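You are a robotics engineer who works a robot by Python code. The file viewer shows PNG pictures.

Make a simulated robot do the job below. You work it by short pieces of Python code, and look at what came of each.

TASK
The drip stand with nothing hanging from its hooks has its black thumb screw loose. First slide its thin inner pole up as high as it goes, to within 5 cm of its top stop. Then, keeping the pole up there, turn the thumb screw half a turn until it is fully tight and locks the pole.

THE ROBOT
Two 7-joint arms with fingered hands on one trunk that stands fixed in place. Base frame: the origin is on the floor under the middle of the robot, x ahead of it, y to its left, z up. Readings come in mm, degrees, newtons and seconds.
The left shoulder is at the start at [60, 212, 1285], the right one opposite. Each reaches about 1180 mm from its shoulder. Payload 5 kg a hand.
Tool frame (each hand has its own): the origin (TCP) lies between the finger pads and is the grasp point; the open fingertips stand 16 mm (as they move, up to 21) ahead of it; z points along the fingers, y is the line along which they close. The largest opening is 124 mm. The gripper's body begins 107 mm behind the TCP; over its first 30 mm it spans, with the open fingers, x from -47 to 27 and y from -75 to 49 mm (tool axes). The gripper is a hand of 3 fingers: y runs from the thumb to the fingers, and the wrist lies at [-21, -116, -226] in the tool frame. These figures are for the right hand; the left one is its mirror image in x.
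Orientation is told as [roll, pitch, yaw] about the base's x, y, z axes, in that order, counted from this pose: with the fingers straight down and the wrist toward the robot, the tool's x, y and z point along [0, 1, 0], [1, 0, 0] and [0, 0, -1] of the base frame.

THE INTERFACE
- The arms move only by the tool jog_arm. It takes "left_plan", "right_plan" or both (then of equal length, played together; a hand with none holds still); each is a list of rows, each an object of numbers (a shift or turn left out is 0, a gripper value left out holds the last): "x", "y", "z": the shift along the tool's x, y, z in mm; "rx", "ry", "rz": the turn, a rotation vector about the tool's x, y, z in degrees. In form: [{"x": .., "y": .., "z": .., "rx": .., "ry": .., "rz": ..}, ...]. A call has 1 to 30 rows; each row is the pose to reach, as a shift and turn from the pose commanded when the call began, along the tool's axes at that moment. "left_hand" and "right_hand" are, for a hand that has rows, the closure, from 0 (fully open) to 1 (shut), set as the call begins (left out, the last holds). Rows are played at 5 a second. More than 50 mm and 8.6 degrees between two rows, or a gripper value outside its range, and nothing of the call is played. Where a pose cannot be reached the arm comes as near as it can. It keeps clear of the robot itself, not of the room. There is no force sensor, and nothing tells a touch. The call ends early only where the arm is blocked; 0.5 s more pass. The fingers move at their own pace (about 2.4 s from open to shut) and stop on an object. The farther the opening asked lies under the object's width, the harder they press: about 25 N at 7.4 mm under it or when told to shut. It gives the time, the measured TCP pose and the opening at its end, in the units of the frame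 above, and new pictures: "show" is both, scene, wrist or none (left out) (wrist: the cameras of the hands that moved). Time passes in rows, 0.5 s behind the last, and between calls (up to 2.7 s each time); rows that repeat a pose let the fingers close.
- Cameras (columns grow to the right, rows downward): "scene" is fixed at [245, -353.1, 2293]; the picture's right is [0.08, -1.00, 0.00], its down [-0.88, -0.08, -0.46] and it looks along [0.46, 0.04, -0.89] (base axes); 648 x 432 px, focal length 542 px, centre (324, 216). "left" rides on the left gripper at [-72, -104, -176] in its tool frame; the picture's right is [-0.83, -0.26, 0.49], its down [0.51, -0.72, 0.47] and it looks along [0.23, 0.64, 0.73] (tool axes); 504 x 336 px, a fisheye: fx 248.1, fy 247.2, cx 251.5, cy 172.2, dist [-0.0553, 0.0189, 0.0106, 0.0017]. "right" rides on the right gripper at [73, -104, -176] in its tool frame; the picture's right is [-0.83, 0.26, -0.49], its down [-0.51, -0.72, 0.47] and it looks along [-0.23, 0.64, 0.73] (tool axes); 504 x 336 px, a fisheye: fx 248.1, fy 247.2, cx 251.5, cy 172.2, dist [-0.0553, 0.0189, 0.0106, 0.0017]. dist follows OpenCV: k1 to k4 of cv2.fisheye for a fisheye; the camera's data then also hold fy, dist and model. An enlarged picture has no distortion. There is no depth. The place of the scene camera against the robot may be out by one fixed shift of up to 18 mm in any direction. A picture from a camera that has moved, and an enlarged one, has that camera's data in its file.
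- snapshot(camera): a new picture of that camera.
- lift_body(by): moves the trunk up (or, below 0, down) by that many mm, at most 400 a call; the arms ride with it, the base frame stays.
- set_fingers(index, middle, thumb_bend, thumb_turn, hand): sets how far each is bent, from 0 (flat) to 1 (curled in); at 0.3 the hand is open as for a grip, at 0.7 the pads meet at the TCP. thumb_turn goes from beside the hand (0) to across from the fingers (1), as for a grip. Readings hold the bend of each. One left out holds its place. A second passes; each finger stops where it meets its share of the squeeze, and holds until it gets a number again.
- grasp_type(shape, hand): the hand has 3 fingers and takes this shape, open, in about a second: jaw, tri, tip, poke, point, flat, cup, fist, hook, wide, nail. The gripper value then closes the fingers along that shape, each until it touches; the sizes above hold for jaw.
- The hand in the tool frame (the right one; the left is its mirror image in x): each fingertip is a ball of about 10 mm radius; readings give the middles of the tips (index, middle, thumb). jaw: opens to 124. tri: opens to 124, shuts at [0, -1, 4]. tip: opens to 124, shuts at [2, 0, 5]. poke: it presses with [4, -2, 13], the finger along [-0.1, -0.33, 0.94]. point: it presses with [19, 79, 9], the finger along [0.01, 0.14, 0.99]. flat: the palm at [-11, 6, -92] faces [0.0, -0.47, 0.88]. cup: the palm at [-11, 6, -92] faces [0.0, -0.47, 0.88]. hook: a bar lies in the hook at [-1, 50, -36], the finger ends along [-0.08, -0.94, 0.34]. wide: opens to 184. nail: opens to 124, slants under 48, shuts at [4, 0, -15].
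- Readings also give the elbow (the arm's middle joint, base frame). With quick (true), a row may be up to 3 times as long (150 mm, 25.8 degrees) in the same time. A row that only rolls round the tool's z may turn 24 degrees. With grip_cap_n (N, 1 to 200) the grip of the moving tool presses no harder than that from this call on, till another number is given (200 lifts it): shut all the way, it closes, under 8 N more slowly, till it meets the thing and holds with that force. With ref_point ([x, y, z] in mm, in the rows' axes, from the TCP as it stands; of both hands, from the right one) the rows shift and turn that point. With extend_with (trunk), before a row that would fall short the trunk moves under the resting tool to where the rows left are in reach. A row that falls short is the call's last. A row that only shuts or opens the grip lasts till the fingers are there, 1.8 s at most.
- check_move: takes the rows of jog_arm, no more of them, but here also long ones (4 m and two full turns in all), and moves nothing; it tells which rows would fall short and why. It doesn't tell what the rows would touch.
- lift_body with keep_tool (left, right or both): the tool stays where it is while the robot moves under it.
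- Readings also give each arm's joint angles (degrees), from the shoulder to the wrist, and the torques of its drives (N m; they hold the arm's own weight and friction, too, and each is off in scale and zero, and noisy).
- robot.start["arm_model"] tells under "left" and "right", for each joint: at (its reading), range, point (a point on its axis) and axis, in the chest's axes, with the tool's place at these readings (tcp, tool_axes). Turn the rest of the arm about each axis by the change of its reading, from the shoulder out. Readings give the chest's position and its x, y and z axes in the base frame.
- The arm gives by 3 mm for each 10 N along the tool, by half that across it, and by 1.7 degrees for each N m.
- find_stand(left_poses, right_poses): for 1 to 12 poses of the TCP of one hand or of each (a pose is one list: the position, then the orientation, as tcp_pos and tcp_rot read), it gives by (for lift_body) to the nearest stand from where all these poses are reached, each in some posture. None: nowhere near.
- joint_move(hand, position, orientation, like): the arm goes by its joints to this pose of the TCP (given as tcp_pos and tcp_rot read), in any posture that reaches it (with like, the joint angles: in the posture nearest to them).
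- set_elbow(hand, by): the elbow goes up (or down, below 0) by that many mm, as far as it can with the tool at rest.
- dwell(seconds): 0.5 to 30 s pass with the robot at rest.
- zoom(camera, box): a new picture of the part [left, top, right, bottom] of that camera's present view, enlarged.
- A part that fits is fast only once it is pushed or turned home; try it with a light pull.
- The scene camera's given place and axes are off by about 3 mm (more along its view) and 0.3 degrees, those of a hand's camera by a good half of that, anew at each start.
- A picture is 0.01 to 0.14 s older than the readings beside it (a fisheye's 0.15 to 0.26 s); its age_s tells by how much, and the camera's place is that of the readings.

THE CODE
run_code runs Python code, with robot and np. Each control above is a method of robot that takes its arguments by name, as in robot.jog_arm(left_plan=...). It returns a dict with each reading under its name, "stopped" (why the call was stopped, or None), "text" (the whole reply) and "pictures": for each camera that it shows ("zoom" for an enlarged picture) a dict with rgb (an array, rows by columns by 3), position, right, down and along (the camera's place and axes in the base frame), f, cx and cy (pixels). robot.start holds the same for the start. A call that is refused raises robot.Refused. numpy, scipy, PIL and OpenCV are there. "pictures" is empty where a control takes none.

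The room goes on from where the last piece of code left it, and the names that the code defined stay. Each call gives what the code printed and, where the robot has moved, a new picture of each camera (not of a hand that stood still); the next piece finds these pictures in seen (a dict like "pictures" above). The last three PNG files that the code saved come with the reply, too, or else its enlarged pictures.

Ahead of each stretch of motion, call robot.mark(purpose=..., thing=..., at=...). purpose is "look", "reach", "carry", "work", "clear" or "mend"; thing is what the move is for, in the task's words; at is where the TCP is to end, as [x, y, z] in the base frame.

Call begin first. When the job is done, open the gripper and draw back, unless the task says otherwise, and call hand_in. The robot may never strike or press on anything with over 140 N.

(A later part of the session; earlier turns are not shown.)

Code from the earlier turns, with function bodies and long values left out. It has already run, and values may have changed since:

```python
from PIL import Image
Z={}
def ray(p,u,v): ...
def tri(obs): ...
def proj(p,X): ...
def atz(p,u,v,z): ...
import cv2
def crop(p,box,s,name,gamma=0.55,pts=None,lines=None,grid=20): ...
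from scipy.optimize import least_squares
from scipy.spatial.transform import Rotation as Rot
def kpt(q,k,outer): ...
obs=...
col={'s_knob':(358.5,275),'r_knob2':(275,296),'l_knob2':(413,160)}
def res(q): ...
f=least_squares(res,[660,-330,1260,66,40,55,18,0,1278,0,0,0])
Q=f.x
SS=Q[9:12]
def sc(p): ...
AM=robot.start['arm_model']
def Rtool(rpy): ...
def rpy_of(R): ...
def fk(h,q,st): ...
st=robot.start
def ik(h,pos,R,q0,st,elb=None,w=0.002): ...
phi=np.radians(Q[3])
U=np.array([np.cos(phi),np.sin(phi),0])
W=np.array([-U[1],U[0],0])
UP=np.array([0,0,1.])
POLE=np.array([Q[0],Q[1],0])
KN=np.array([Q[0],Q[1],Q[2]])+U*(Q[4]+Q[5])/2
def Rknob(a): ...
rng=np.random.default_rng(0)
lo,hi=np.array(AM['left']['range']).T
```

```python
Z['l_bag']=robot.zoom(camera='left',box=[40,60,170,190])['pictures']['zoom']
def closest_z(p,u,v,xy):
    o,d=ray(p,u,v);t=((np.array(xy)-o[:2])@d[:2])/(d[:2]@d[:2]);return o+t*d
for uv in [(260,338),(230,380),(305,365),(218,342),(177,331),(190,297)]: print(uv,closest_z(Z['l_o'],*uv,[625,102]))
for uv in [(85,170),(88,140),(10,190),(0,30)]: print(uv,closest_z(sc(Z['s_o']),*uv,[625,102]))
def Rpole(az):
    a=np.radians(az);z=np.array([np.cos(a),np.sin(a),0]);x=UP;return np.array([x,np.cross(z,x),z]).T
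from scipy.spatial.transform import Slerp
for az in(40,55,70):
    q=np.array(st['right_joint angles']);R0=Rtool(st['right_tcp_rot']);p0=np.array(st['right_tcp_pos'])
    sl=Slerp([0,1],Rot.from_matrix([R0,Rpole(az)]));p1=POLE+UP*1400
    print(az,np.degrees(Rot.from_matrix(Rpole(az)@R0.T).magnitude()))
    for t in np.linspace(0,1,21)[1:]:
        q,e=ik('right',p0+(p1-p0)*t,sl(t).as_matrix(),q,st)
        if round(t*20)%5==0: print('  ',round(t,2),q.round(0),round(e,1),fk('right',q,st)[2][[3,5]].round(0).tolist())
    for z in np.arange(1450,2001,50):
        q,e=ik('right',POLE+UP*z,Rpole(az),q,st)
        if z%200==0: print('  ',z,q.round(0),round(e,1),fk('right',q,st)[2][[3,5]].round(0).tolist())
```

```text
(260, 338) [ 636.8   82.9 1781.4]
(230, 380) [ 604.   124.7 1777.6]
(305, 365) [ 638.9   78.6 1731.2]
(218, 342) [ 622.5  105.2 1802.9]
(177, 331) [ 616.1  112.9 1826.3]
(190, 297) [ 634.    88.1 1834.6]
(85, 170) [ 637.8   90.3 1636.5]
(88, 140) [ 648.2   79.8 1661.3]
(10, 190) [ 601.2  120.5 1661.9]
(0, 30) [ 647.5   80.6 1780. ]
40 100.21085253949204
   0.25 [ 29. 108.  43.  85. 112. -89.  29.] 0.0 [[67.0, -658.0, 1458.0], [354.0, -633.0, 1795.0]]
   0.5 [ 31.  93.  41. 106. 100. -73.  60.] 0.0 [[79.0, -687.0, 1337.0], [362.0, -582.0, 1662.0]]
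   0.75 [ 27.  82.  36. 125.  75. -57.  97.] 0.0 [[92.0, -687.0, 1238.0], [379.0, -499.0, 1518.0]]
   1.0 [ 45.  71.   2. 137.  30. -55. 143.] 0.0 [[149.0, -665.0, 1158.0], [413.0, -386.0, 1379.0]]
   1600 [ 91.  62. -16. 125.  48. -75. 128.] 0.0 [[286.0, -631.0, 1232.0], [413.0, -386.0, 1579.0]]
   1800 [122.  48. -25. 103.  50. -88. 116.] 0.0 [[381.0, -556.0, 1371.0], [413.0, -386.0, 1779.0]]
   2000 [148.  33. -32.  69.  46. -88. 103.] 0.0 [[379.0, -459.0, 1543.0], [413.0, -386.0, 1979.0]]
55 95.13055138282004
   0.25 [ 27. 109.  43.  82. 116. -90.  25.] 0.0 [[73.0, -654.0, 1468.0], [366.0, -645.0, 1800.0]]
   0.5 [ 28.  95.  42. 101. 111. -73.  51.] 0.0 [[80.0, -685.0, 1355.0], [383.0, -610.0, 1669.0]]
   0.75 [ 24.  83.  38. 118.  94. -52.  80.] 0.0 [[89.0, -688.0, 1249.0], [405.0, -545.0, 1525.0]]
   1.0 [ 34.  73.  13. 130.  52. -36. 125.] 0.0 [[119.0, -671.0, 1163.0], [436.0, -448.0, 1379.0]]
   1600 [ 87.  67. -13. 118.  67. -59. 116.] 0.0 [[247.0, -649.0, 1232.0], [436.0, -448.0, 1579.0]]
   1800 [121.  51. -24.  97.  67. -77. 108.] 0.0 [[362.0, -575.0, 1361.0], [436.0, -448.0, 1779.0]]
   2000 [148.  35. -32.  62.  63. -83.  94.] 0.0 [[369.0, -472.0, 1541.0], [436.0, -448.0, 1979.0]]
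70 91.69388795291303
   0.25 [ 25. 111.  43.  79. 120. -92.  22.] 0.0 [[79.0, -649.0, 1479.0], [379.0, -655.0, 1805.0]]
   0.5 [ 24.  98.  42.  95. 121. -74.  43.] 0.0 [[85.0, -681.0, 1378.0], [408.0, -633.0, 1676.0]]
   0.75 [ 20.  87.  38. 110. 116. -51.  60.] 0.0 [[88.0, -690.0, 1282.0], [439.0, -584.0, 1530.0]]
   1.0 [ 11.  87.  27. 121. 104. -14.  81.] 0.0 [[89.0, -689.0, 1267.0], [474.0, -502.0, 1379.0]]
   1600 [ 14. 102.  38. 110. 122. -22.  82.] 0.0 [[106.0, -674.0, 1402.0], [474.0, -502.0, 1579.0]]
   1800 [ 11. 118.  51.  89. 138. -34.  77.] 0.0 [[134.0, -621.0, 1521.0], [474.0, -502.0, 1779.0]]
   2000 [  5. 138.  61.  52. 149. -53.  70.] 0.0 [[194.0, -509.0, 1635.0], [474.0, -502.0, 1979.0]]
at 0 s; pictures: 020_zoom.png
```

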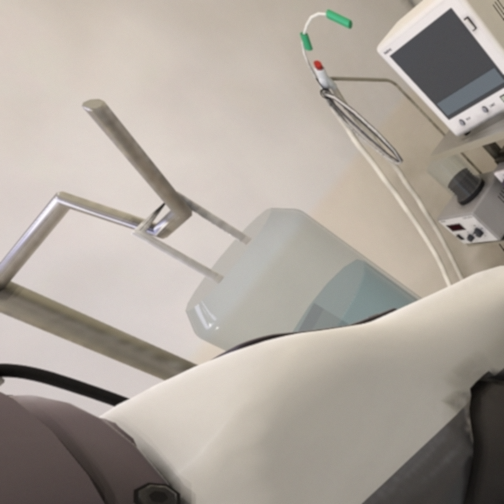

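```python
def segd(P,a,b):
    a=np.array(a,float);b=np.array(b,float);t=np.clip((P-a)@(b-a)/((b-a)@(b-a)),0,1);return np.linalg.norm(P-(a+t[:,None]*(b-a)),axis=1)
OBS={'tube':([625,102,1254],[625,102,1640],12),'bag':([625,102,1670],[625,102,1800],50),'pole2':([672,212,0],[672,212,1840],18),
'hook2':([615,80,1820],[725,340,1820],20),'pole':([660,-330,0],[660,-330,1775],14),'hooks':([718,-208,1765],[600,-450,1765],22),
'cartR':([830,-495,1500],[560,-825,1500],30),'cartRleg':([830,-495,0],[830,-495,1520],30)}
def body(h,q,st):
    p,R,P,A=fk(h,q,st);s=1 if h=='right' else -1
    pts=[];rad=[]
    for t in np.linspace(0,1,10): pts.append(P[1]+(P[3]-P[1])*t);rad.append(65)
    for t in np.linspace(0,1,12): pts.append(P[3]+(P[5]-P[3])*t);rad.append(55)
    for v,r in [([-21,-83,-181],45),([-15,-40,-135],45),([-10,0,-105],42),([-5,45,-70],32),([-4,68,-30],26),([-4,71,3],24),([0,-65,-50],20),([0,-72,2],12),([73,-104,-176],28)]:
        pts.append(p+R@np.array([v[0]*s,v[1],v[2]]));rad.append(r)
    return np.array(pts),np.array(rad)
def clear(h,q,st):
    P,r=body(h,q,st);return {k:float((segd(P,a,b)-r-rr).min()) for k,(a,b,rr) in OBS.items()}
def pathinfo(h,q0,q1,st,verbose=False):
    cs=[];tp=[]
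    for t in np.linspace(0,1,21):
        q=q0+(q1-q0)*t;cs.append(clear(h,q,st));tp.append(fk(h,q,st)[0])
        if verbose: print(round(t,2),q.round(0),tp[-1].round(0),min(cs[-1],key=cs[-1].get),round(min(cs[-1].values())))
    tp=np.array(tp)
    return {k:round(min(c[k] for c in cs)) for k in OBS},round(segd(tp,tp[0],tp[-1]).max())
qL0=np.array(st['left_joint angles'])
print(clear('left',qL0,st))
for pos in [KN+U*30,KN+U*30+W*100,KN+U*30+W*200,np.array([520,-270,1270]),np.array([450,-250,1300]),np.array([450,-200,1400])]:
    q1,e=ik('left',pos,Rknob(30),np.array([70,-18,-13,95,58,-100,105.]),st)
    print(pos,q1.round(0),round(e,1),pathinfo('left',qL0,q1,st))
q1,e=ik('left',KN+U*30+W*200,Rknob(30),np.array([70,-18,-13,95,58,-100,105.]),st)
pathinfo('left',qL0,q1,st,True)
```

```text
{'tube': 59.80451379553945, 'bag': 21.29477177065131, 'pole2': 172.51808760185304, 'hook2': 81.31302599652358, 'pole': 317.3838492984595, 'hooks': 231.67955223707077, 'cartR': 531.9609516362107, 'cartRleg': 527.7070259943695}
[ 693.2 -259.8 1258. ] [  74.  -15.  -13.   90.   59. -106.  106.] 0.0 ({'tube': -16, 'bag': 8, 'pole2': 50, 'hook2': 81, 'pole': 43, 'hooks': -11, 'cartR': 199, 'cartRleg': 165}, 339)
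[ 602.8 -217.2 1258. ] [  66.  -14.  -13.  107.   62. -112.  115.] 0.0 ({'tube': 11, 'bag': 21, 'pole2': 51, 'hook2': 81, 'pole': 49, 'hooks': -38, 'cartR': 204, 'cartRleg': 196}, 332)
[ 512.3 -174.7 1258. ] [  61.  -10.  -14.  123.   68. -115.  125.] 0.0 ({'tube': 28, 'bag': 21, 'pole2': 56, 'hook2': 81, 'pole': 62, 'hooks': 35, 'cartR': 239, 'cartRleg': 239}, 325)
[ 520 -270 1270] [  63.  -19.  -20.  116.   58. -112.  123.] 0.0 ({'tube': 30, 'bag': 21, 'pole2': 50, 'hook2': 81, 'pole': -22, 'hooks': 15, 'cartR': 171, 'cartRleg': 171}, 336)
[ 450 -250 1300] [  63.  -18.  -22.  126.   62. -115.  134.] 0.0 ({'tube': 42, 'bag': 21, 'pole2': 50, 'hook2': 81, 'pole': 4, 'hooks': 73, 'cartR': 225, 'cartRleg': 224}, 334)
[ 450 -200 1400] [  79.  -13.  -17.  124.   76. -115.  146.] 0.0 ({'tube': 47, 'bag': 21, 'pole2': 50, 'hook2': 81, 'pole': 55, 'hooks': 72, 'cartR': 285, 'cartRleg': 283}, 357)
0.0 [ 157.   26.  -68.   92.  -82.  115. -111.] [ 509.   13. 1637.] bag 21
0.05 [152.  24. -65.  94. -74. 104. -99.] [ 494.  -71. 1612.] bag 87
0.1 [148.  22. -62.  95. -67.  92. -87.] [ 461. -144. 1604.] bag 94
0.15 [143.  21. -60.  97. -59.  81. -75.] [ 421. -200. 1614.] bag 77
0.2 [138.  19. -57.  98. -52.  69. -64.] [ 385. -237. 1642.] bag 61
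0.25 [133.  17. -54. 100. -44.  58. -52.] [ 361. -256. 1681.] bag 51
0.3 [128.  15. -52. 101. -37.  46. -40.] [ 356. -260. 1724.] bag 49
0.35 [124.  13. -49. 103. -29.  35. -28.] [ 373. -254. 1762.] bag 52
0.4 [119.  12. -46. 104. -22.  23. -16.] [ 407. -243. 1788.] tube 52
0.45 [114.  10. -44. 106. -14.  12.  -5.] [ 453. -231. 1797.] tube 45
0.5 [109.   8. -41. 107.  -7.   0.   7.] [ 505. -222. 1787.] tube 39
0.55 [104.   6. -38. 109.   1. -11.  19.] [ 554. -216. 1759.] tube 36
0.6 [100.   4. -36. 110.   8. -23.  31.] [ 596. -215. 1716.] tube 35
0.65 [ 95.   3. -33. 112.  16. -34.  43.] [ 626. -216. 1663.] hooks 35
0.7 [ 90.   1. -30. 113.  23. -46.  54.] [ 643. -220. 1604.] tube 40
0.75 [ 85.  -1. -28. 115.  31. -57.  66.] [ 646. -222. 1541.] tube 44
0.8 [ 81.  -3. -25. 116.  38. -69.  78.] [ 637. -223. 1479.] tube 49
0.85 [ 76.  -5. -22. 118.  46. -80.  90.] [ 617. -220. 1419.] tube 49
0.9 [ 71.  -6. -20. 119.  53. -92. 101.] [ 587. -211. 1362.] tube 42
0.95 [  66.   -8.  -17.  121.   61. -103.  113.] [ 552. -197. 1309.] tube 34
1.0 [  61.  -10.  -14.  123.   68. -115.  125.] [ 512. -175. 1258.] tube 28
at 0 s; pictures: none, as the robot has not moved
```

```python
def ikj(h,pos,R,q0,st,j,val):
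    m=AM[h];lo,hi=np.array(m['range']).T
    def r(q):
        p,Rm,P,A=fk(h,q,st)
        return np.r_[p-pos,np.degrees(Rot.from_matrix(Rm@R.T).as_rotvec())*3,(q-q0)*.001,(q[j]-val)*0.5]
    f=least_squares(r,np.clip(q0,lo+.1,hi-.1),bounds=(lo,hi));return f.x,np.linalg.norm(f.fun[:6])
for j3 in(0,-10,-20,-35,-50):
    q=np.array([70,-18,-13,95,58,-100,105.]);print('j3',j3)
    for a,off in [(30,35),(30,0),(60,0),(90,0),(120,0),(150,0),(180,0),(210,0),(235,0)]:
        q,e=ikj('left',KN+U*off,Rknob(a),q,st,2,j3);c=clear('left',q,st)
        print('  ',a,off,q.round(0),round(e,1),fk('left',q,st)[2][3].round(0),round(c['tube']),round(c['pole2']))
def rows_for(p0,R0,poses):
    out=[]
    for p,R in poses:
        d=R0.T@(p-p0);rv=np.degrees(Rot.from_matrix(R0.T@R).as_rotvec())
        out.append(dict(zip(('x','y','z','rx','ry','rz'),map(float,np.r_[d,rv]))))
    return out
r=robot.check_move(right_plan=rows_for(np.array(st['right_tcp_pos']),Rtool(st['right_tcp_rot']),[(POLE+UP*1400-Rpole(55)[:,2]*80,Rpole(55)),(POLE+UP*1400,Rpole(55)),(POLE+UP*1800,Rpole(55)),(POLE+UP*2000,Rpole(55))]))
print(r)
```

```text
j3 0
   30 35 [  73.  -23.   -4.   89.   49. -113.  101.] 0.2 [ 418.   24. 1028.] 41 149
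   30 0 [  72.  -23.   -8.   90.   50. -110.  103.] 0.3 [ 414.   21. 1024.] 64 174
   60 0 [ 64. -23.  -9.  97.  49. -94.  77.] 0.4 [374.  21. 978.] 61 170
   90 0 [ 58. -23.  -9.  97.  57. -77.  47.] 0.4 [341.  21. 947.] 72 169
   120 0 [ 56. -23.  -8.  92.  76. -67.   9.] 0.3 [331.  21. 939.] 106 175
   150 0 [ 60. -23.  -7.  80.  99. -70. -30.] 0.3 [351.  22. 955.] 146 183
   180 0 [ 68. -23.  -5.  66. 114. -84. -65.] 0.2 [393.  23. 997.] 158 186
   210 0 [  78.  -23.   -4.   52.  119. -102.  -95.] 0.2 [ 439.   23. 1060.] 135 181
   235 0 [  86.  -22.   -5.   42.  117. -115. -119.] 1.4 [ 468.   28. 1114.] 101 172
j3 -10
   30 35 [  73.  -17.  -10.   89.   57. -108.  105.] 0.0 [ 434.   66. 1022.] 26 134
   30 0 [  72.  -21.  -10.   90.   53. -108.  105.] 0.0 [ 419.   34. 1022.] 59 169
   60 0 [ 64. -22. -10.  97.  50. -92.  78.] 0.0 [378.  29. 976.] 60 168
   90 0 [ 58. -22. -10.  97.  58. -75.  48.] 0.0 [344.  30. 945.] 71 169
   120 0 [ 57. -21. -10.  92.  78. -64.  10.] 0.0 [336.  36. 935.] 106 173
   150 0 [ 60. -20. -10.  81. 103. -67. -31.] 0.0 [358.  41. 951.] 144 176
   180 0 [ 68. -20. -10.  66. 119. -81. -66.] 0.0 [401.  43. 993.] 155 175
   210 0 [  78.  -20.  -10.   52.  125. -100.  -96.] 0.0 [ 446.   42. 1058.] 129 168
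   235 0 [  86.  -21.  -10.   42.  122. -114. -121.] 0.0 [ 474.   39. 1116.] 95 163
j3 -20
   30 35 [ 76.  -8. -20.  89.  68. -99. 110.] 0.0 [ 457.  136. 1028.] 1 101
   30 0 [ 75. -12. -20.  90.  64. -99. 110.] 0.0 [ 447.  105. 1024.] 33 134
   60 0 [ 67. -11. -20.  97.  60. -83.  85.] 0.0 [410. 110. 974.] 43 143
   90 0 [ 61. -11. -20.  97.  66. -65.  54.] 0.0 [377. 111. 939.] 64 148
   120 0 [ 59. -11. -20.  92.  87. -54.  12.] 0.0 [365. 108. 929.] 101 150
   150 0 [ 63. -12. -20.  81. 114. -58. -34.] 0.0 [382. 100. 948.] 137 150
   180 0 [ 70. -14. -20.  66. 130. -75. -71.] 0.0 [419.  87. 993.] 145 149
   210 0 [  79.  -16.  -20.   52.  135.  -96. -100.] 0.0 [ 459.   72. 1060.] 118 146
   235 0 [  87.  -17.  -20.   42.  131. -111. -123.] 0.0 [ 484.   62. 1119.] 81 145
j3 -35
   30 35 [ 82.   5. -35.  89.  82. -84. 113.] 0.0 [ 487.  230. 1067.] -34 50
   30 0 [ 82.   1. -35.  90.  79. -84. 115.] 0.0 [ 483.  202. 1060.] -11 75
   60 0 [ 75.   3. -35.  97.  72. -67.  92.] 0.0 [ 453.  219. 1011.] 10 87
   90 0 [ 69.   3. -35.  97.  76. -48.  60.] 0.0 [423. 221. 972.] 44 99
   120 0 [ 66.   2. -35.  92. 103. -38.  10.] 0.0 [409. 208. 957.] 86 104
   150 0 [ 68.  -1. -35.  81. 135. -47. -44.] 0.0 [420. 182. 969.] 120 105
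   180 0 [ 74.  -5. -35.  66. 148. -68. -79.] 0.0 [ 448.  150. 1011.] 124 106
   210 0 [  83.   -9.  -35.   52.  150.  -91. -106.] 0.0 [ 480.  116. 1074.] 95 111
   235 0 [  90.  -12.  -35.   42.  145. -107. -128.] 0.0 [ 498.   94. 1131.] 58 118
j3 -50
   30 35 [ 91.  14. -50.  89.  95. -71. 114.] 0.0 [ 505.  300. 1130.] -48 16
   30 0 [ 90.  11. -50.  90.  91. -70. 116.] 0.0 [ 507.  275. 1124.] -54 34
   60 0 [ 84.  14. -50.  97.  82. -52.  96.] 0.0 [ 484.  298. 1078.] -23 47
   90 0 [ 78.  14. -50.  97.  86. -33.  64.] 0.0 [ 460.  301. 1037.] 18 59
   120 0 [ 75.  12. -50.  92. 126. -25.  -2.] 0.0 [ 449.  282. 1013.] 65 63
   150 0 [ 76.   7. -50.  81. 160. -40. -59.] 0.0 [ 455.  246. 1016.] 97 65
   180 0 [ 79.   1. -48.  66. 164. -65. -87.] 0.1 [ 472.  193. 1041.] 104 74
   210 0 [  87.   -4.  -49.   52.  164.  -88. -113.] 0.1 [ 498.  150. 1100.] 71 83
   235 0 [  94.   -8.  -50.   42.  159. -104. -134.] 0.0 [ 512.  121. 1153.] 33 93
{'stopped': None, 'text': 'every row is in reach\nright fingertips at the last pose, as now bent (base frame): [[721.0, -367.0, 2010.0], [722.0, -367.0, 1985.0], [602.0, -287.0, 2001.0]]', 'every row is in reach': '', 'right fingertips at the last pose, as now bent (base frame)': [[721.0, -367.0, 2010.0], [722.0, -367.0, 1985.0], [602.0, -287.0, 2001.0]], 'pictures': {}}
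at 0 s; pictures: scene
```

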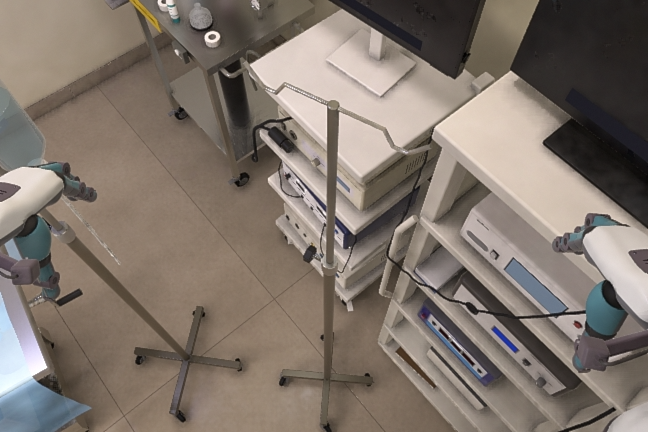

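```python
from scipy.optimize import minimize
qpre,e=ikj('left',KN+U*25,Rknob(30),np.array([70,-18,-13,95,58,-100,105.]),st,2,-9);print(qpre,clear('left',qpre,st))
lo,hi=np.array(AM['left']['range']).T
def seg(q0,q1,n=12):
    cs=[];tp=[];sx=[]
    for t in np.linspace(0,1,n):
        q=q0+(q1-q0)*t;P,r=body('left',q,st)
        cs.append([(segd(P,a,b)-r-rr).min() for k,(a,b,rr) in OBS.items()]);tp.append(fk('left',q,st)[0])
        sx.append((segd(P[14:],[40,0,900],[130,0,1650])-r[14:]-150).min())
    tp=np.array(tp);return np.array(cs),tp,np.array(sx)
want=np.array([45,45,50,50,80,90,80,80])
def cost(qm):
    c=0
    for i,(a,b) in enumerate([(qL0,qm),(qm,qpre)]):
        cs,tp,sx=seg(a,b)
        cs=cs[1:] if i==0 else cs[:-1]
        c+=(np.maximum(0,want-cs)**2).sum()*.2+np.maximum(0,segd(tp,tp[0],tp[-1]).max()-150)**2*.3
        c+=np.linalg.norm(np.diff(tp,axis=0),axis=1).sum()*.3+np.abs(b-a).sum()*.3+(np.maximum(0,40-sx)**2).sum()*.2
        c+=np.maximum(0,min(tp[0,2],tp[-1,2])-tp[:,2].min()-20)**2
    return c
best=[]
for t in(.4,.6):
    q=qL0+(qpre-qL0)*t+[-12,-8,8,18,0,0,0]
    f=minimize(cost,q,method='L-BFGS-B',bounds=list(zip(lo+4,hi-6)),options=dict(maxiter=40,eps=.05));best.append((f.fun,f.x));print(f.fun,f.x)
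qmid=min(best,key=lambda b:b[0])[1]
print(pathinfo('left',qL0,qmid,st,True));print(pathinfo('left',qmid,qpre,st,True))
print(fk('left',qmid,st)[2],rpy_of(fk('left',qmid,st)[1]))
```

```text
[  72.9  -19.2   -9.    89.7   54.6 -108.8  104. ] {'tube': 38.123358540778284, 'bag': 254.6220036903901, 'pole2': 146.73271167260503, 'hook2': 420.2342585305138, 'pole': 38.79608689973692, 'hooks': 347.1936642237004, 'cartR': 306.716160173532, 'cartRleg': 187.46493668562465}
824.4260578992745 [ 60.6  14.  -55.3 138.  -72.2 -30.   55.7]
1082.2214172339566 [ 68.5   1.  -33.5 138.   19.1 -19.6  38.2]
0.0 [ 157.   26.  -68.   92.  -82.  115. -111.] [ 509.   13. 1637.] bag 21
0.05 [ 152.   25.  -67.   94.  -81.  108. -102.] [ 530.  -33. 1601.] bag 46
0.1 [147.  25. -66.  97. -81. 101. -94.] [ 543.  -79. 1566.] bag 65
0.15 [143.  24. -66.  99. -80.  93. -86.] [ 548. -123. 1535.] bag 57
0.2 [138.  24. -65. 101. -80.  86. -78.] [ 546. -163. 1508.] bag 42
0.25 [133.  23. -65. 104. -79.  79. -69.] [ 539. -199. 1486.] bag 40
0.3 [128.  22. -64. 106. -79.  72. -61.] [ 528. -230. 1469.] bag 51
0.35 [123.  22. -63. 108. -79.  64. -53.] [ 515. -256. 1457.] tube 46
0.4 [119.  21. -63. 110. -78.  57. -44.] [ 501. -276. 1449.] tube 41
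0.45 [114.  21. -62. 113. -78.  50. -36.] [ 488. -291. 1445.] tube 40
0.5 [109.  20. -61. 115. -77.  43. -28.] [ 476. -299. 1444.] tube 42
0.55 [104.  19. -61. 117. -77.  35. -19.] [ 467. -302. 1446.] tube 47
0.6 [ 99.  19. -60. 120. -76.  28. -11.] [ 460. -300. 1448.] tube 55
0.65 [ 94.  18. -60. 122. -76.  21.  -3.] [ 456. -293. 1449.] tube 65
0.7 [ 90.  18. -59. 124. -75.  14.   6.] [ 456. -283. 1450.] tube 77
0.75 [ 85.  17. -58. 127. -75.   6.  14.] [ 457. -268. 1449.] tube 95
0.8 [ 80.  16. -58. 129. -74.  -1.  22.] [ 461. -251. 1446.] tube 117
0.85 [ 75.  16. -57. 131. -74.  -8.  31.] [ 467. -231. 1440.] tube 142
0.9 [ 70.  15. -57. 133. -73. -15.  39.] [ 474. -209. 1431.] tube 167
0.95 [ 65.  15. -56. 136. -73. -23.  47.] [ 481. -185. 1419.] pole 189
1.0 [ 61.  14. -55. 138. -72. -30.  56.] [ 488. -159. 1404.] pole 201
({'tube': 40, 'bag': 21, 'pole2': 81, 'hook2': 81, 'pole': 76, 'hooks': 175, 'cartR': 308, 'cartRleg': 296}, 151)
0.0 [ 61.  14. -55. 138. -72. -30.  56.] [ 488. -159. 1404.] pole 201
0.05 [ 61.  12. -53. 136. -66. -34.  58.] [ 528. -156. 1405.] pole 181
0.1 [ 62.  11. -51. 133. -60. -38.  61.] [ 568. -152. 1403.] pole 166
0.15 [ 62.   9. -48. 131. -53. -42.  63.] [ 606. -148. 1398.] pole 155
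0.2 [ 63.   7. -46. 128. -47. -46.  65.] [ 642. -145. 1390.] pole 147
0.25 [ 64.   6. -44. 126. -41. -50.  68.] [ 676. -143. 1380.] tube 135
0.3 [ 64.   4. -41. 123. -34. -54.  70.] [ 706. -143. 1368.] tube 122
0.35 [ 65.   2. -39. 121. -28. -58.  73.] [ 732. -144. 1353.] tube 108
0.4 [ 66.   1. -37. 119. -22. -62.  75.] [ 755. -147. 1337.] tube 96
0.45 [ 66.  -1. -34. 116. -15. -65.  77.] [ 773. -152. 1320.] tube 84
0.5 [ 67.  -3. -32. 114.  -9. -69.  80.] [ 786. -160. 1304.] tube 74
0.55 [ 67.  -4. -30. 111.  -3. -73.  82.] [ 794. -169. 1287.] tube 63
0.6 [ 68.  -6. -28. 109.   4. -77.  85.] [ 798. -180. 1273.] tube 54
0.65 [ 69.  -8. -25. 107.  10. -81.  87.] [ 797. -192. 1260.] tube 47
0.7 [ 69.  -9. -23. 104.  17. -85.  90.] [ 791. -206. 1250.] tube 41
0.75 [ 70. -11. -21. 102.  23. -89.  92.] [ 781. -219. 1243.] tube 36
0.8 [ 70. -13. -18.  99.  29. -93.  94.] [ 768. -232. 1239.] tube 34
0.85 [ 71. -14. -16.  97.  36. -97.  97.] [ 752. -243. 1239.] tube 34
0.9 [  72.  -16.  -14.   94.   42. -101.   99.] [ 733. -253. 1242.] tube 34
0.95 [  72.  -18.  -11.   92.   48. -105.  102.] [ 712. -260. 1249.] tube 35
1.0 [  73.  -19.   -9.   90.   55. -109.  104.] [ 691. -264. 1258.] tube 38
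({'tube': 34, 'bag': 232, 'pole2': 144, 'hook2': 369, 'pole': 39, 'hooks': 276, 'cartR': 306, 'cartRleg': 185}, 151)
[[  59.5  128.7 1284.7]
 [  59.5  212.5 1284.7]
 [ 144.6  247.2 1174.5]
 [ 363.8  299.4  924.2]
 [ 385.2  183.2 1009.5]
 [ 367.8  -31.  1219.4]
 [ 386.7  -54.1 1265.6]] [ 140.1  -56.7 -160.2]
at 0 s; pictures: none, as the robot has not moved
```

```python
want=np.array([40,48,50,50,70,90,80,80])
def cost(qm):
    c=0
    for i,(a,b) in enumerate([(qL0,qm),(qm,qpre)]):
        cs,tp,sx=seg(a,b,14)
        cs=cs[1:] if i==0 else cs[:-1]
        c+=(np.maximum(0,want-cs)**2).sum()*.3+np.maximum(0,segd(tp,tp[0],tp[-1]).max()-165)**2*.3
        c+=np.linalg.norm(np.diff(tp,axis=0),axis=1).sum()*.8+np.abs(b-a).sum()*.3+(np.maximum(0,40-sx)**2).sum()*.2
        c+=np.maximum(0,min(tp[0,2],tp[-1,2])-tp[:,2].min()-20)**2
    return c
best=[]
for q in [qmid,[60,5,-40,130,-40,-50,70],[55,0,-30,130,-10,-70,80],[100,15,-50,125,-70,30,-20]]:
    f=minimize(cost,np.array(q,float),method='L-BFGS-B',bounds=list(zip(lo+4,hi-6)),options=dict(maxiter=30,eps=.05));best.append((f.fun,f.x));print(f.fun,f.x)
qmid2=min(best,key=lambda b:b[0])[1]
print(pathinfo('left',qL0,qmid2,st,True));print(pathinfo('left',qmid2,qpre,st,True))
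print(fk('left',qmid2,st)[2],rpy_of(fk('left',qmid2,st)[1]))
```

```text
1228.5284286144224 [ 67.6  17.2 -57.3 138.  -46.3 -46.8  95.5]
1227.6990914309658 [ 67.8  16.8 -57.8 138.  -48.1 -48.4  98.1]
1225.7870544182815 [ 64.5  14.6 -54.2 138.  -41.1 -46.5 110.7]
1282.035329832413 [ 64.7  14.  -52.9 138.  -42.8 -29.   22.5]
0.0 [ 157.   26.  -68.   92.  -82.  115. -111.] [ 509.   13. 1637.] bag 21
0.05 [ 152.   26.  -67.   94.  -80.  107. -100.] [ 524.  -40. 1602.] bag 51
0.1 [148.  25. -66.  97. -78.  99. -89.] [ 530.  -91. 1572.] bag 73
0.15 [143.  24. -66.  99. -76.  91. -78.] [ 529. -138. 1546.] bag 62
0.2 [139.  24. -65. 101. -74.  83. -66.] [ 521. -180. 1526.] bag 46
0.25 [134.  23. -64. 104. -72.  75. -55.] [ 510. -215. 1513.] bag 42
0.3 [129.  23. -64. 106. -70.  67. -44.] [ 498. -244. 1504.] bag 50
0.35 [125.  22. -63. 108. -68.  59. -33.] [ 487. -266. 1499.] tube 52
0.4 [120.  22. -62. 110. -66.  51. -22.] [ 478. -281. 1497.] tube 47
0.45 [115.  21. -62. 113. -64.  42. -11.] [ 471. -291. 1496.] tube 45
0.5 [111.  20. -61. 115. -62.  34.  -0.] [ 467. -295. 1495.] tube 46
0.55 [106.  20. -60. 117. -59.  26.  11.] [ 466. -295. 1493.] tube 50
0.6 [102.  19. -60. 120. -57.  18.  22.] [ 467. -292. 1489.] tube 56
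0.65 [ 97.  19. -59. 122. -55.  10.  33.] [ 470. -285. 1483.] tube 64
0.7 [ 92.  18. -58. 124. -53.   2.  44.] [ 474. -277. 1476.] tube 75
0.75 [ 88.  18. -58. 127. -51.  -6.  55.] [ 479. -265. 1467.] tube 88
0.8 [ 83.  17. -57. 129. -49. -14.  66.] [ 485. -252. 1456.] tube 105
0.85 [ 78.  16. -56. 131. -47. -22.  77.] [ 492. -237. 1443.] tube 127
0.9 [ 74.  16. -56. 133. -45. -30.  89.] [ 500. -220. 1428.] tube 150
0.95 [ 69.  15. -55. 136. -43. -38. 100.] [ 509. -200. 1410.] pole 161
1.0 [ 65.  15. -54. 138. -41. -47. 111.] [ 518. -178. 1388.] pole 170
({'tube': 45, 'bag': 21, 'pole2': 84, 'hook2': 81, 'pole': 107, 'hooks': 163, 'cartR': 330, 'cartRleg': 326}, 166)
0.0 [ 65.  15. -54. 138. -41. -47. 111.] [ 518. -178. 1388.] pole 170
0.05 [ 65.  13. -52. 136. -36. -50. 110.] [ 554. -177. 1386.] pole 155
0.1 [ 65.  11. -50. 133. -32. -53. 110.] [ 589. -176. 1383.] pole 138
0.15 [ 66.  10. -47. 131. -27. -56. 110.] [ 621. -175. 1377.] pole 120
0.2 [ 66.   8. -45. 128. -22. -59. 109.] [ 651. -174. 1369.] pole 106
0.25 [ 67.   6. -43. 126. -17. -62. 109.] [ 678. -174. 1360.] pole 97
0.3 [ 67.   4. -41. 123. -12. -65. 109.] [ 702. -174. 1349.] pole 92
0.35 [ 67.   3. -38. 121.  -8. -68. 108.] [ 722. -176. 1337.] pole 90
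0.4 [ 68.   1. -36. 119.  -3. -71. 108.] [ 740. -179. 1325.] tube 86
0.45 [ 68.  -1. -34. 116.   2. -75. 108.] [ 753. -183. 1312.] tube 75
0.5 [ 69.  -2. -32. 114.   7. -78. 107.] [ 763. -188. 1299.] tube 65
0.55 [ 69.  -4. -29. 111.  11. -81. 107.] [ 770. -195. 1287.] tube 56
0.6 [ 70.  -6. -27. 109.  16. -84. 107.] [ 772. -203. 1276.] tube 48
0.65 [ 70.  -7. -25. 107.  21. -87. 106.] [ 771. -211. 1266.] tube 41
0.7 [ 70.  -9. -23. 104.  26. -90. 106.] [ 767. -220. 1258.] tube 36
0.75 [ 71. -11. -20. 102.  31. -93. 106.] [ 760. -230. 1252.] tube 33
0.8 [ 71. -12. -18.  99.  35. -96. 105.] [ 750. -239. 1249.] tube 31
0.85 [ 72. -14. -16.  97.  40. -99. 105.] [ 737. -247. 1248.] tube 31
0.9 [  72.  -16.  -14.   94.   45. -103.  105.] [ 723. -254. 1249.] tube 32
0.95 [  73.  -17.  -11.   92.   50. -106.  104.] [ 708. -260. 1252.] tube 34
1.0 [  73.  -19.   -9.   90.   55. -109.  104.] [ 691. -264. 1258.] tube 38
({'tube': 31, 'bag': 235, 'pole2': 142, 'hook2': 387, 'pole': 39, 'hooks': 308, 'cartR': 303, 'cartRleg': 187}, 115)
[[  59.5  128.7 1284.7]
 [  59.5  212.5 1284.7]
 [ 151.6  248.8 1180.9]
 [ 387.2  305.3  946.9]
 [ 404.9  189.8 1034. ]
 [ 377.   -24.2 1242.9]
 [ 412.6  -48.7 1277. ]] [-107.2  -51.7   41.6]
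at 0 s; pictures: none, as the robot has not moved
```

```python
pm,Rm,_,_=fk('left',qmid2,st)
robot.mark(purpose='reach',thing='black thumb screw',at=[float(v) for v in KN+U*25])
r=robot.joint_move(hand='left',position=[float(v) for v in pm],orientation=[float(v) for v in rpy_of(Rm)],like=[float(v) for v in qmid2])
print(r['text']);last=r
```

```text
Traceback (most recent call last):
  File "code14", line 4, in <module>
    r=robot.joint_move(hand='left',position=[float(v) for v in pm],orientation=[float(v) for v in rpy_of(Rm)],like=[float(v) for v in qmid2])
Refused: it found no way there; nothing moved
at 0 s; pictures: scene
```

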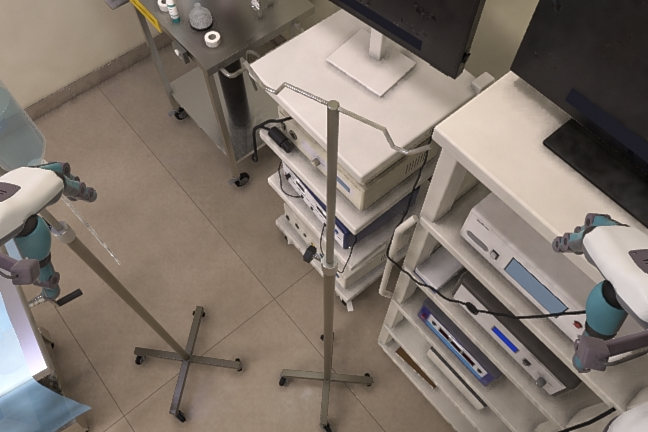

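```python
def dev(tp):
    t=np.linspace(0,1,len(tp))[:,None];return np.linalg.norm(tp-(tp[0]+(tp[-1]-tp[0])*t),axis=1).max()
print([dev(seg(a,b,21)[1]) for a,b in[(qL0,qmid2),(qmid2,qpre)]])
want=np.array([38,45,50,50,60,80,80,80])
def costn(x):
    qs=[qL0]+list(x.reshape(-1,7))+[qpre];c=0
    for i,(a,b) in enumerate(zip(qs,qs[1:])):
        cs,tp,sx=seg(a,b,12)
        cs=cs[1:] if i==0 else cs[:-1]
        c+=(np.maximum(0,want-cs)**2).sum()*.3+np.maximum(0,dev(tp)-165)**2*.5
        c+=np.linalg.norm(np.diff(tp,axis=0),axis=1).sum()*.8+np.abs(b-a).sum()*.3+(np.maximum(0,60-sx)**2).sum()*.2
        c+=np.maximum(0,min(tp[0,2],tp[-1,2])-tp[:,2].min()-20)**2
    return c
hi2=hi-8;hi2[3]=130
best=[]
for q in [qmid2,[90,18,-58,125,-55,0,40],[100,15,-50,125,-70,30,-20]]:
    f=minimize(costn,np.minimum(np.array(q,float),hi2),method='L-BFGS-B',bounds=list(zip(lo+4,hi2)),options=dict(maxiter=30,eps=.05));best.append((f.fun,f.x));print(f.fun,f.x)
qmid3=min(best,key=lambda b:b[0])[1]
print(pathinfo('left',qL0,qmid3,st,True));print(pathinfo('left',qmid3,qpre,st,True))
print([dev(seg(a,b,21)[1]) for a,b in[(qL0,qmid3),(qmid3,qpre)]])
print(fk('left',qmid3,st)[2],rpy_of(fk('left',qmid3,st)[1]))
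```

```text
[np.float64(224.31767800908173), np.float64(163.69711990979215)]
1116.4361385179518 [ 88.7  23.  -71.1 130.  -45.  -38.6  84.7]
1115.8894450008147 [ 92.5  23.7 -72.2 130.  -45.7 -38.3  79.2]
1141.7771655596857 [ 74.2  17.1 -57.5 130.  -30.7 -23.4  70.1]
0.0 [ 157.   26.  -68.   92.  -82.  115. -111.] [ 509.   13. 1637.] bag 21
0.05 [ 154.   26.  -68.   94.  -80.  108. -101.] [ 524.  -31. 1610.] bag 45
0.1 [151.  26. -68.  96. -78. 100. -92.] [ 534.  -74. 1586.] bag 63
0.15 [147.  26. -68.  98. -76.  92. -82.] [ 537. -115. 1565.] bag 72
0.2 [144.  26. -69. 100. -75.  85. -73.] [ 536. -152. 1548.] bag 58
0.25 [141.  26. -69. 102. -73.  77. -63.] [ 533. -185. 1534.] bag 45
0.3 [138.  25. -69. 103. -71.  69. -54.] [ 527. -214. 1524.] bag 39
0.35 [134.  25. -69. 105. -69.  61. -44.] [ 521. -238. 1517.] bag 42
0.4 [131.  25. -69. 107. -67.  54. -35.] [ 516. -257. 1511.] bag 53
0.45 [128.  25. -70. 109. -66.  46. -25.] [ 512. -272. 1507.] tube 50
0.5 [125.  25. -70. 111. -64.  38. -16.] [ 509. -282. 1503.] tube 47
0.55 [122.  25. -70. 113. -62.  31.  -6.] [ 508. -289. 1499.] tube 46
0.6 [118.  25. -70. 115. -60.  23.   3.] [ 509. -292. 1494.] tube 46
0.65 [115.  25. -71. 117. -58.  15.  13.] [ 512. -292. 1487.] tube 48
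0.7 [112.  24. -71. 119. -57.   8.  22.] [ 515. -291. 1478.] tube 51
0.75 [109.  24. -71. 121. -55.   0.  32.] [ 519. -287. 1467.] tube 56
0.8 [105.  24. -71. 122. -53.  -8.  41.] [ 524. -282. 1454.] tube 63
0.85 [102.  24. -72. 124. -51. -15.  51.] [ 528. -275. 1439.] tube 71
0.9 [ 99.  24. -72. 126. -49. -23.  60.] [ 532. -267. 1423.] tube 81
0.95 [ 96.  24. -72. 128. -48. -31.  70.] [ 536. -258. 1405.] tube 92
1.0 [ 92.  24. -72. 130. -46. -38.  79.] [ 539. -247. 1387.] tube 107
({'tube': 46, 'bag': 21, 'pole2': 90, 'hook2': 81, 'pole': 90, 'hooks': 159, 'cartR': 312, 'cartRleg': 308}, 113)
0.0 [ 92.  24. -72. 130. -46. -38.  79.] [ 539. -247. 1387.] tube 107
0.05 [ 92.  22. -69. 128. -41. -42.  80.] [ 568. -246. 1402.] pole 87
0.1 [ 91.  19. -66. 126. -36. -45.  82.] [ 597. -243. 1414.] pole 65
0.15 [ 90.  17. -63. 124. -31. -49.  83.] [ 625. -239. 1423.] pole 57
0.2 [ 89.  15. -60. 122. -26. -52.  84.] [ 653. -234. 1427.] pole 64
0.25 [ 88.  13. -56. 120. -21. -56.  85.] [ 678. -230. 1428.] pole 63
0.3 [ 87.  11. -53. 118. -16. -59.  87.] [ 702. -226. 1424.] tube 60
0.35 [ 86.   9. -50. 116. -11. -63.  88.] [ 723. -222. 1417.] tube 55
0.4 [ 85.   7. -47. 114.  -6. -67.  89.] [ 741. -220. 1407.] tube 50
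0.45 [ 84.   4. -44. 112.  -1. -70.  90.] [ 756. -219. 1394.] tube 46
0.5 [ 83.   2. -41. 110.   4. -74.  92.] [ 768. -220. 1379.] tube 42
0.55 [ 82.   0. -37. 108.   9. -77.  93.] [ 775. -222. 1362.] tube 39
0.6 [ 81.  -2. -34. 106.  14. -81.  94.] [ 779. -226. 1345.] tube 36
0.65 [ 80.  -4. -31. 104.  19. -84.  95.] [ 778. -231. 1328.] tube 33
0.7 [ 79.  -6. -28. 102.  24. -88.  97.] [ 774. -236. 1312.] tube 32
0.75 [ 78.  -8. -25. 100.  29. -91.  98.] [ 766. -243. 1298.] tube 31
0.8 [ 77. -11. -22.  98.  35. -95.  99.] [ 755. -249. 1285.] tube 31
0.85 [ 76. -13. -18.  96.  40. -98. 100.] [ 741. -255. 1275.] tube 31
0.9 [  75.  -15.  -15.   94.   45. -102.  102.] [ 726. -260. 1267.] tube 31
0.95 [  74.  -17.  -12.   92.   50. -105.  103.] [ 709. -263. 1261.] tube 33
1.0 [  73.  -19.   -9.   90.   55. -109.  104.] [ 691. -264. 1258.] tube 38
({'tube': 31, 'bag': 199, 'pole2': 99, 'hook2': 357, 'pole': 39, 'hooks': 225, 'cartR': 245, 'cartRleg': 183}, 152)
[np.float64(169.1145532304516), np.float64(166.35523613030938)]
[[  59.5  128.7 1284.7]
 [  59.5  212.5 1284.7]
 [ 182.5  270.3 1238.8]
 [ 486.5  374.  1137.2]
 [ 493.5  234.  1177.4]
 [ 435.3  -44.3 1274.2]
 [ 455.   -83.5 1307.4]] [  99.1  -67.2 -144.9]
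at 0 s; pictures: none, as the robot has not moved
```

```python
pm,Rm,_,_=fk('left',qmid3,st)
robot.mark(purpose='reach',thing='black thumb screw',at=[float(v) for v in KN+U*25])
r=robot.joint_move(hand='left',position=[float(v) for v in pm],orientation=[float(v) for v in rpy_of(Rm)],like=[float(v) for v in qmid3])
print(r['text']);last=r
```

```text
Traceback (most recent call last):
  File "code16", line 4, in <module>
    r=robot.joint_move(hand='left',position=[float(v) for v in pm],orientation=[float(v) for v in rpy_of(Rm)],like=[float(v) for v in qmid3])
Refused: it found no way there; nothing moved
at 0 s; pictures: scene
```

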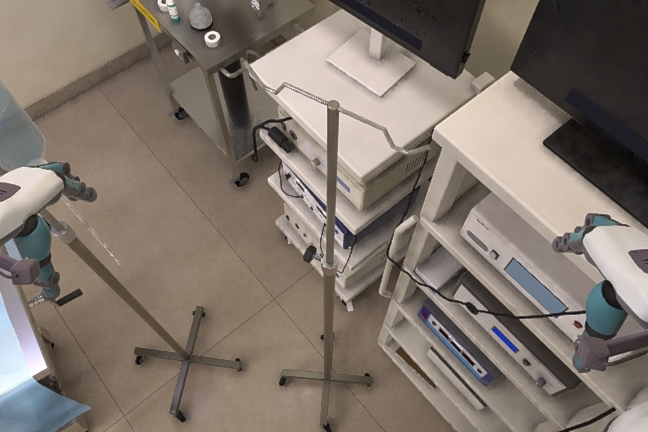

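```python
pL=np.array(st['left_tcp_pos']);RL=Rtool(st['left_tcp_rot'])
turn=[(KN,Rknob(a)) for a in (30,60,90,120,150,180,195,210,225)]
def jp(qs,n):
    out=[]
    for a,b in zip(qs,qs[1:]):
        for t in np.linspace(0,1,n+1)[1:]: out.append(fk('left',a+(b-a)*t,st)[:2])
    return out
def chk(h,p0,R0,poses):
    try:
        r=robot.check_move(**{h+'_plan':rows_for(p0,R0,poses)});print(r['text'])
    except robot.Refused as e: print('refused',e)
print('A');chk('left',pL,RL,jp([qL0,qmid3,qpre],8)+turn)
print('B');chk('left',pL,RL,[(np.array([520,-200,1450]),Slerp([0,1],Rot.from_matrix([RL,Rknob(30)]))(.5).as_matrix()),(KN+U*25,Rknob(30))]+turn)
print('C');chk('left',pL,RL,[(pm,Rm)])
print(robot.find_stand(left_poses=[[float(v) for v in np.r_[p,rpy_of(R)]] for p,R in turn])['text'])
```

```text
A
left hand would fall short: row 6, 7, 8, 9, 10, 11, 12, 21, 22, 23, 24, 25 (row 6: joint 1, 5 at its end (1 is at the shoulder); short by 7.0 mm and 75.0 degrees; another posture of the arm reaches the last pose; with extend_with the robot looks for a place from which the rows are in reach)
left fingertips at the last pose, as now bent (base frame): [[628.0, -265.0, 1302.0], [644.0, -274.0, 1319.0], [726.0, -309.0, 1207.0]]
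B
left hand would fall short: row 7, 8, 9, 10, 11 (row 7: joint 7 at its end (1 is at the shoulder); short by 0.0 mm and 30.0 degrees; another posture of the arm reaches the last pose; with extend_with the robot looks for a place from which the rows are in reach)
left fingertips at the last pose, as now bent (base frame): [[628.0, -265.0, 1302.0], [644.0, -274.0, 1319.0], [726.0, -309.0, 1207.0]]
C
left hand would fall short: row 1 (row 1: joint 5 at its end (1 is at the shoulder); short by 118.0 mm and 36.0 degrees; another posture of the arm reaches the last pose; with extend_with the robot looks for a place from which the rows are in reach)
left fingertips at the last pose, as now bent (base frame): [[514.0, -271.0, 1449.0], [531.0, -255.0, 1458.0], [564.0, -232.0, 1320.0]]
solution.py:74: UserWarning: Gimbal lock detected. Setting third angle to zero since it is not possible to uniquely determine all angles.
by: -300.0
at 0 s; pictures: scene
```

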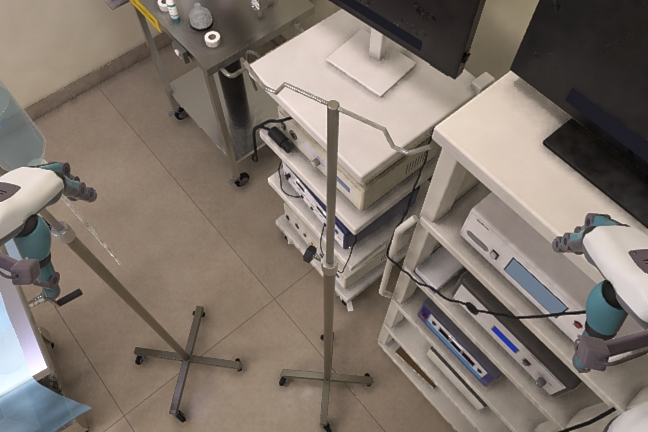

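```python
import warnings;warnings.filterwarnings('ignore')
def fs(poses,h='left'):
    return robot.find_stand(**{h+'_poses':[[float(v) for v in np.r_[p,rpy_of(R)]] for p,R in poses]})['text']
print('start',fs([(pL,RL)]))
print('mid3',fs([(pm,Rm)]),'mid2',fs([fk('left',qmid2,st)[:2]]))
for a in(-30,0,30,60,90,120,150,180,195,210,225): print(a,fs([(KN,Rknob(a))]))
for z in (1350,1400,1600,1800,1900,2000): print('R',z,fs([(POLE+UP*z,Rpole(55))],'right'))
```

```text
start by: 0.0
mid3 by: 0.0 mid2 by: 0.0
-30 by: 0.0
0 by: 0.0
30 by: 0.0
60 by: 0.0
90 by: 0.0
120 by: 0.0
150 by: -100.0
180 by: -300.0
195 by: -300.0
210 by: -200.0
225 by: -200.0
R 1350 by: 0.0
R 1400 by: 0.0
R 1600 by: 0.0
R 1800 by: 0.0
R 1900 by: 0.0
R 2000 by: 0.0
at 0 s; pictures: scene
```

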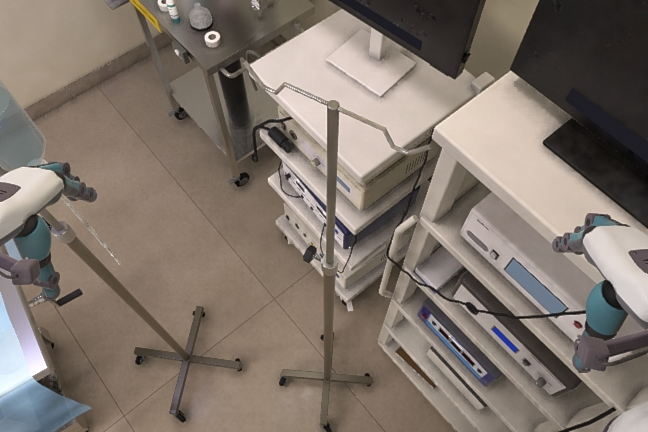

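```python
qa=qL0+(qmid3-qL0)*0.6
qa[0]=112;qa[3]=120
print(qa,pathinfo('left',qL0,qa,st),dev(seg(qL0,qa,21)[1]))
pa,Ra,Pa,_=fk('left',qa,st);print(pa,rpy_of(Ra),Pa[[3,5]])
print(pathinfo('left',qa,qpre,st),dev(seg(qa,qpre,21)[1]))
print(pathinfo('left',qa,qmid3,st),dev(seg(qa,qmid3,21)[1]))
```

```text
[112.   24.7 -70.4 120.  -60.2  23.1   3.2] ({'tube': 52, 'bag': 21, 'pole2': 94, 'hook2': 81, 'pole': 102, 'hooks': 172, 'cartR': 331, 'cartRleg': 322}, 47) 97.33394663327715
[ 468.2 -292.8 1434.9] [ 141.3   51.4 -134.6] [[ 508.4  381.7 1289.4]
 [ 495.9  -40.2 1424.2]]
({'tube': 15, 'bag': 152, 'pole2': 68, 'hook2': 273, 'pole': 28, 'hooks': 46, 'cartR': 222, 'cartRleg': 173}, 283) 284.03607389510364
({'tube': 58, 'bag': 201, 'pole2': 96, 'hook2': 355, 'pole': 102, 'hooks': 288, 'cartR': 333, 'cartRleg': 323}, 15) 22.248692577842533
at 0 s; pictures: none, as the robot has not moved
```

```python
robot.mark(purpose='reach',thing='black thumb screw',at=[float(v) for v in KN+U*25])
r=robot.joint_move(hand='left',position=[float(v) for v in pa],orientation=[float(v) for v in rpy_of(Ra)],like=[float(v) for v in qa])
print(r['text']);last=r
```

```text
clock: 3.5
left_tcp_pos: [468.3, -294.0, 1435.1]
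left_tcp_rot: [141.6, 51.5, -134.3]
left_opening: 123.8
left_shape: jaw
left_bend: [0.3, 0.3, 0.3, 0.97]
left_fingertips: [[-9.4, 70.7, 3.9], [16.4, 72.0, 5.0], [0.1, -72.2, 2.3]]
left_joint angles: [132.4, 27.7, -92.1, 120.1, 8.5, 12.9, -58.0]
left_joint torques: [35.99, 2.39, 15.25, -3.08, -0.19, -0.14, 0.02]
left_elbow: [477.4, 399.6, 1431.8]
right_tcp_pos: [465.1, -636.8, 1681.7]
right_tcp_rot: [0.0, -0.1, -0.1]
right_opening: 123.8
right_shape: jaw
right_bend: [0.3, 0.3, 0.3, 0.97]
right_fingertips: [[8.6, 70.9, 4.2], [-16.0, 71.7, 4.8], [-0.2, -72.5, 1.6]]
right_joint angles: [24.3, 122.1, 42.9, 64.1, 112.2, -103.1, -2.7]
right_joint torques: [14.01, 30.42, 10.29, -7.88, 0.6, 1.23, 0.56]
right_elbow: [78.6, -604.8, 1561.3]
trunk travel left (down, up): [-475.0, 88.0]
chest position: [40.4, 0.4, 1294.2]
chest axes: [[0.9217, 0.0, -0.3878], [0.0, 1.0, 0.0001], [0.3878, -0.0001, 0.9217]]
at 3 s; pictures: scene, left
```

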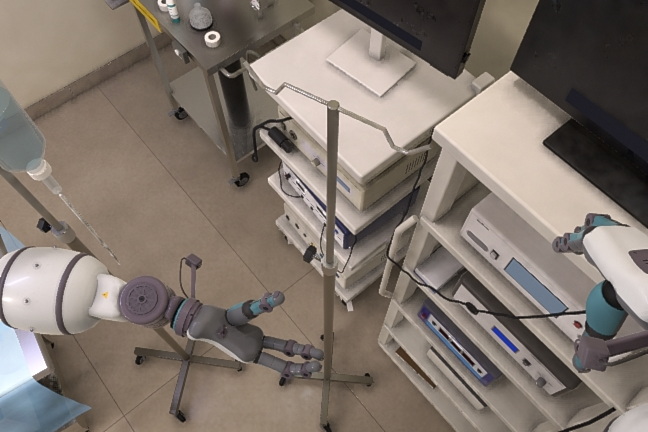

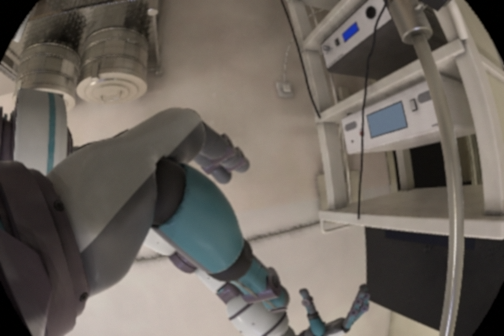

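```python
qc=np.array(last['left_joint angles']);st=last
pc,Rc,Pc,Ac=fk('left',qc,st);print(pc,rpy_of(Rc),Pc[[3,5]])
print(pathinfo('left',qL0,qc,st))
z=robot.zoom(camera='scene',box=[0,130,330,400])['pictures']['zoom'];z=sc(z)
pts=[proj(z,Pc[3]+(Pc[5]-Pc[3])*t) for t in np.linspace(0,1,11)]
ls=[]
for t in np.linspace(0,1,11):
    c=Pc[3]+(Pc[5]-Pc[3])*t;n=np.cross(Pc[5]-Pc[3],c-z['position']);n/=np.linalg.norm(n)
    ls.append((proj(z,c+n*55),proj(z,c-n*55)))
ls.append((proj(z,[625,102,1254]),proj(z,[625,102,1640])))
crop(z,[0,0,648,432],2,'a.png',gamma=.9,pts=pts,lines=ls,grid=50)
print(tri([(sc(seen['scene']),40,170),(Z['l_o'],330,400)]))
```

```text
[ 468.  -292.5 1435.7] [ 141.7   51.6 -134.2] [[ 474.   402.7 1432.8]
 [ 495.3  -39.8 1424.8]]
({'tube': 61, 'bag': 23, 'pole2': 116, 'hook2': 81, 'pole': 149, 'hooks': 202, 'cartR': 362, 'cartRleg': 363}, 96)
(array([ 570.2,   46.1, 1711.2]), [7.9, 7.9])
at 3 s; pictures: a.png
```

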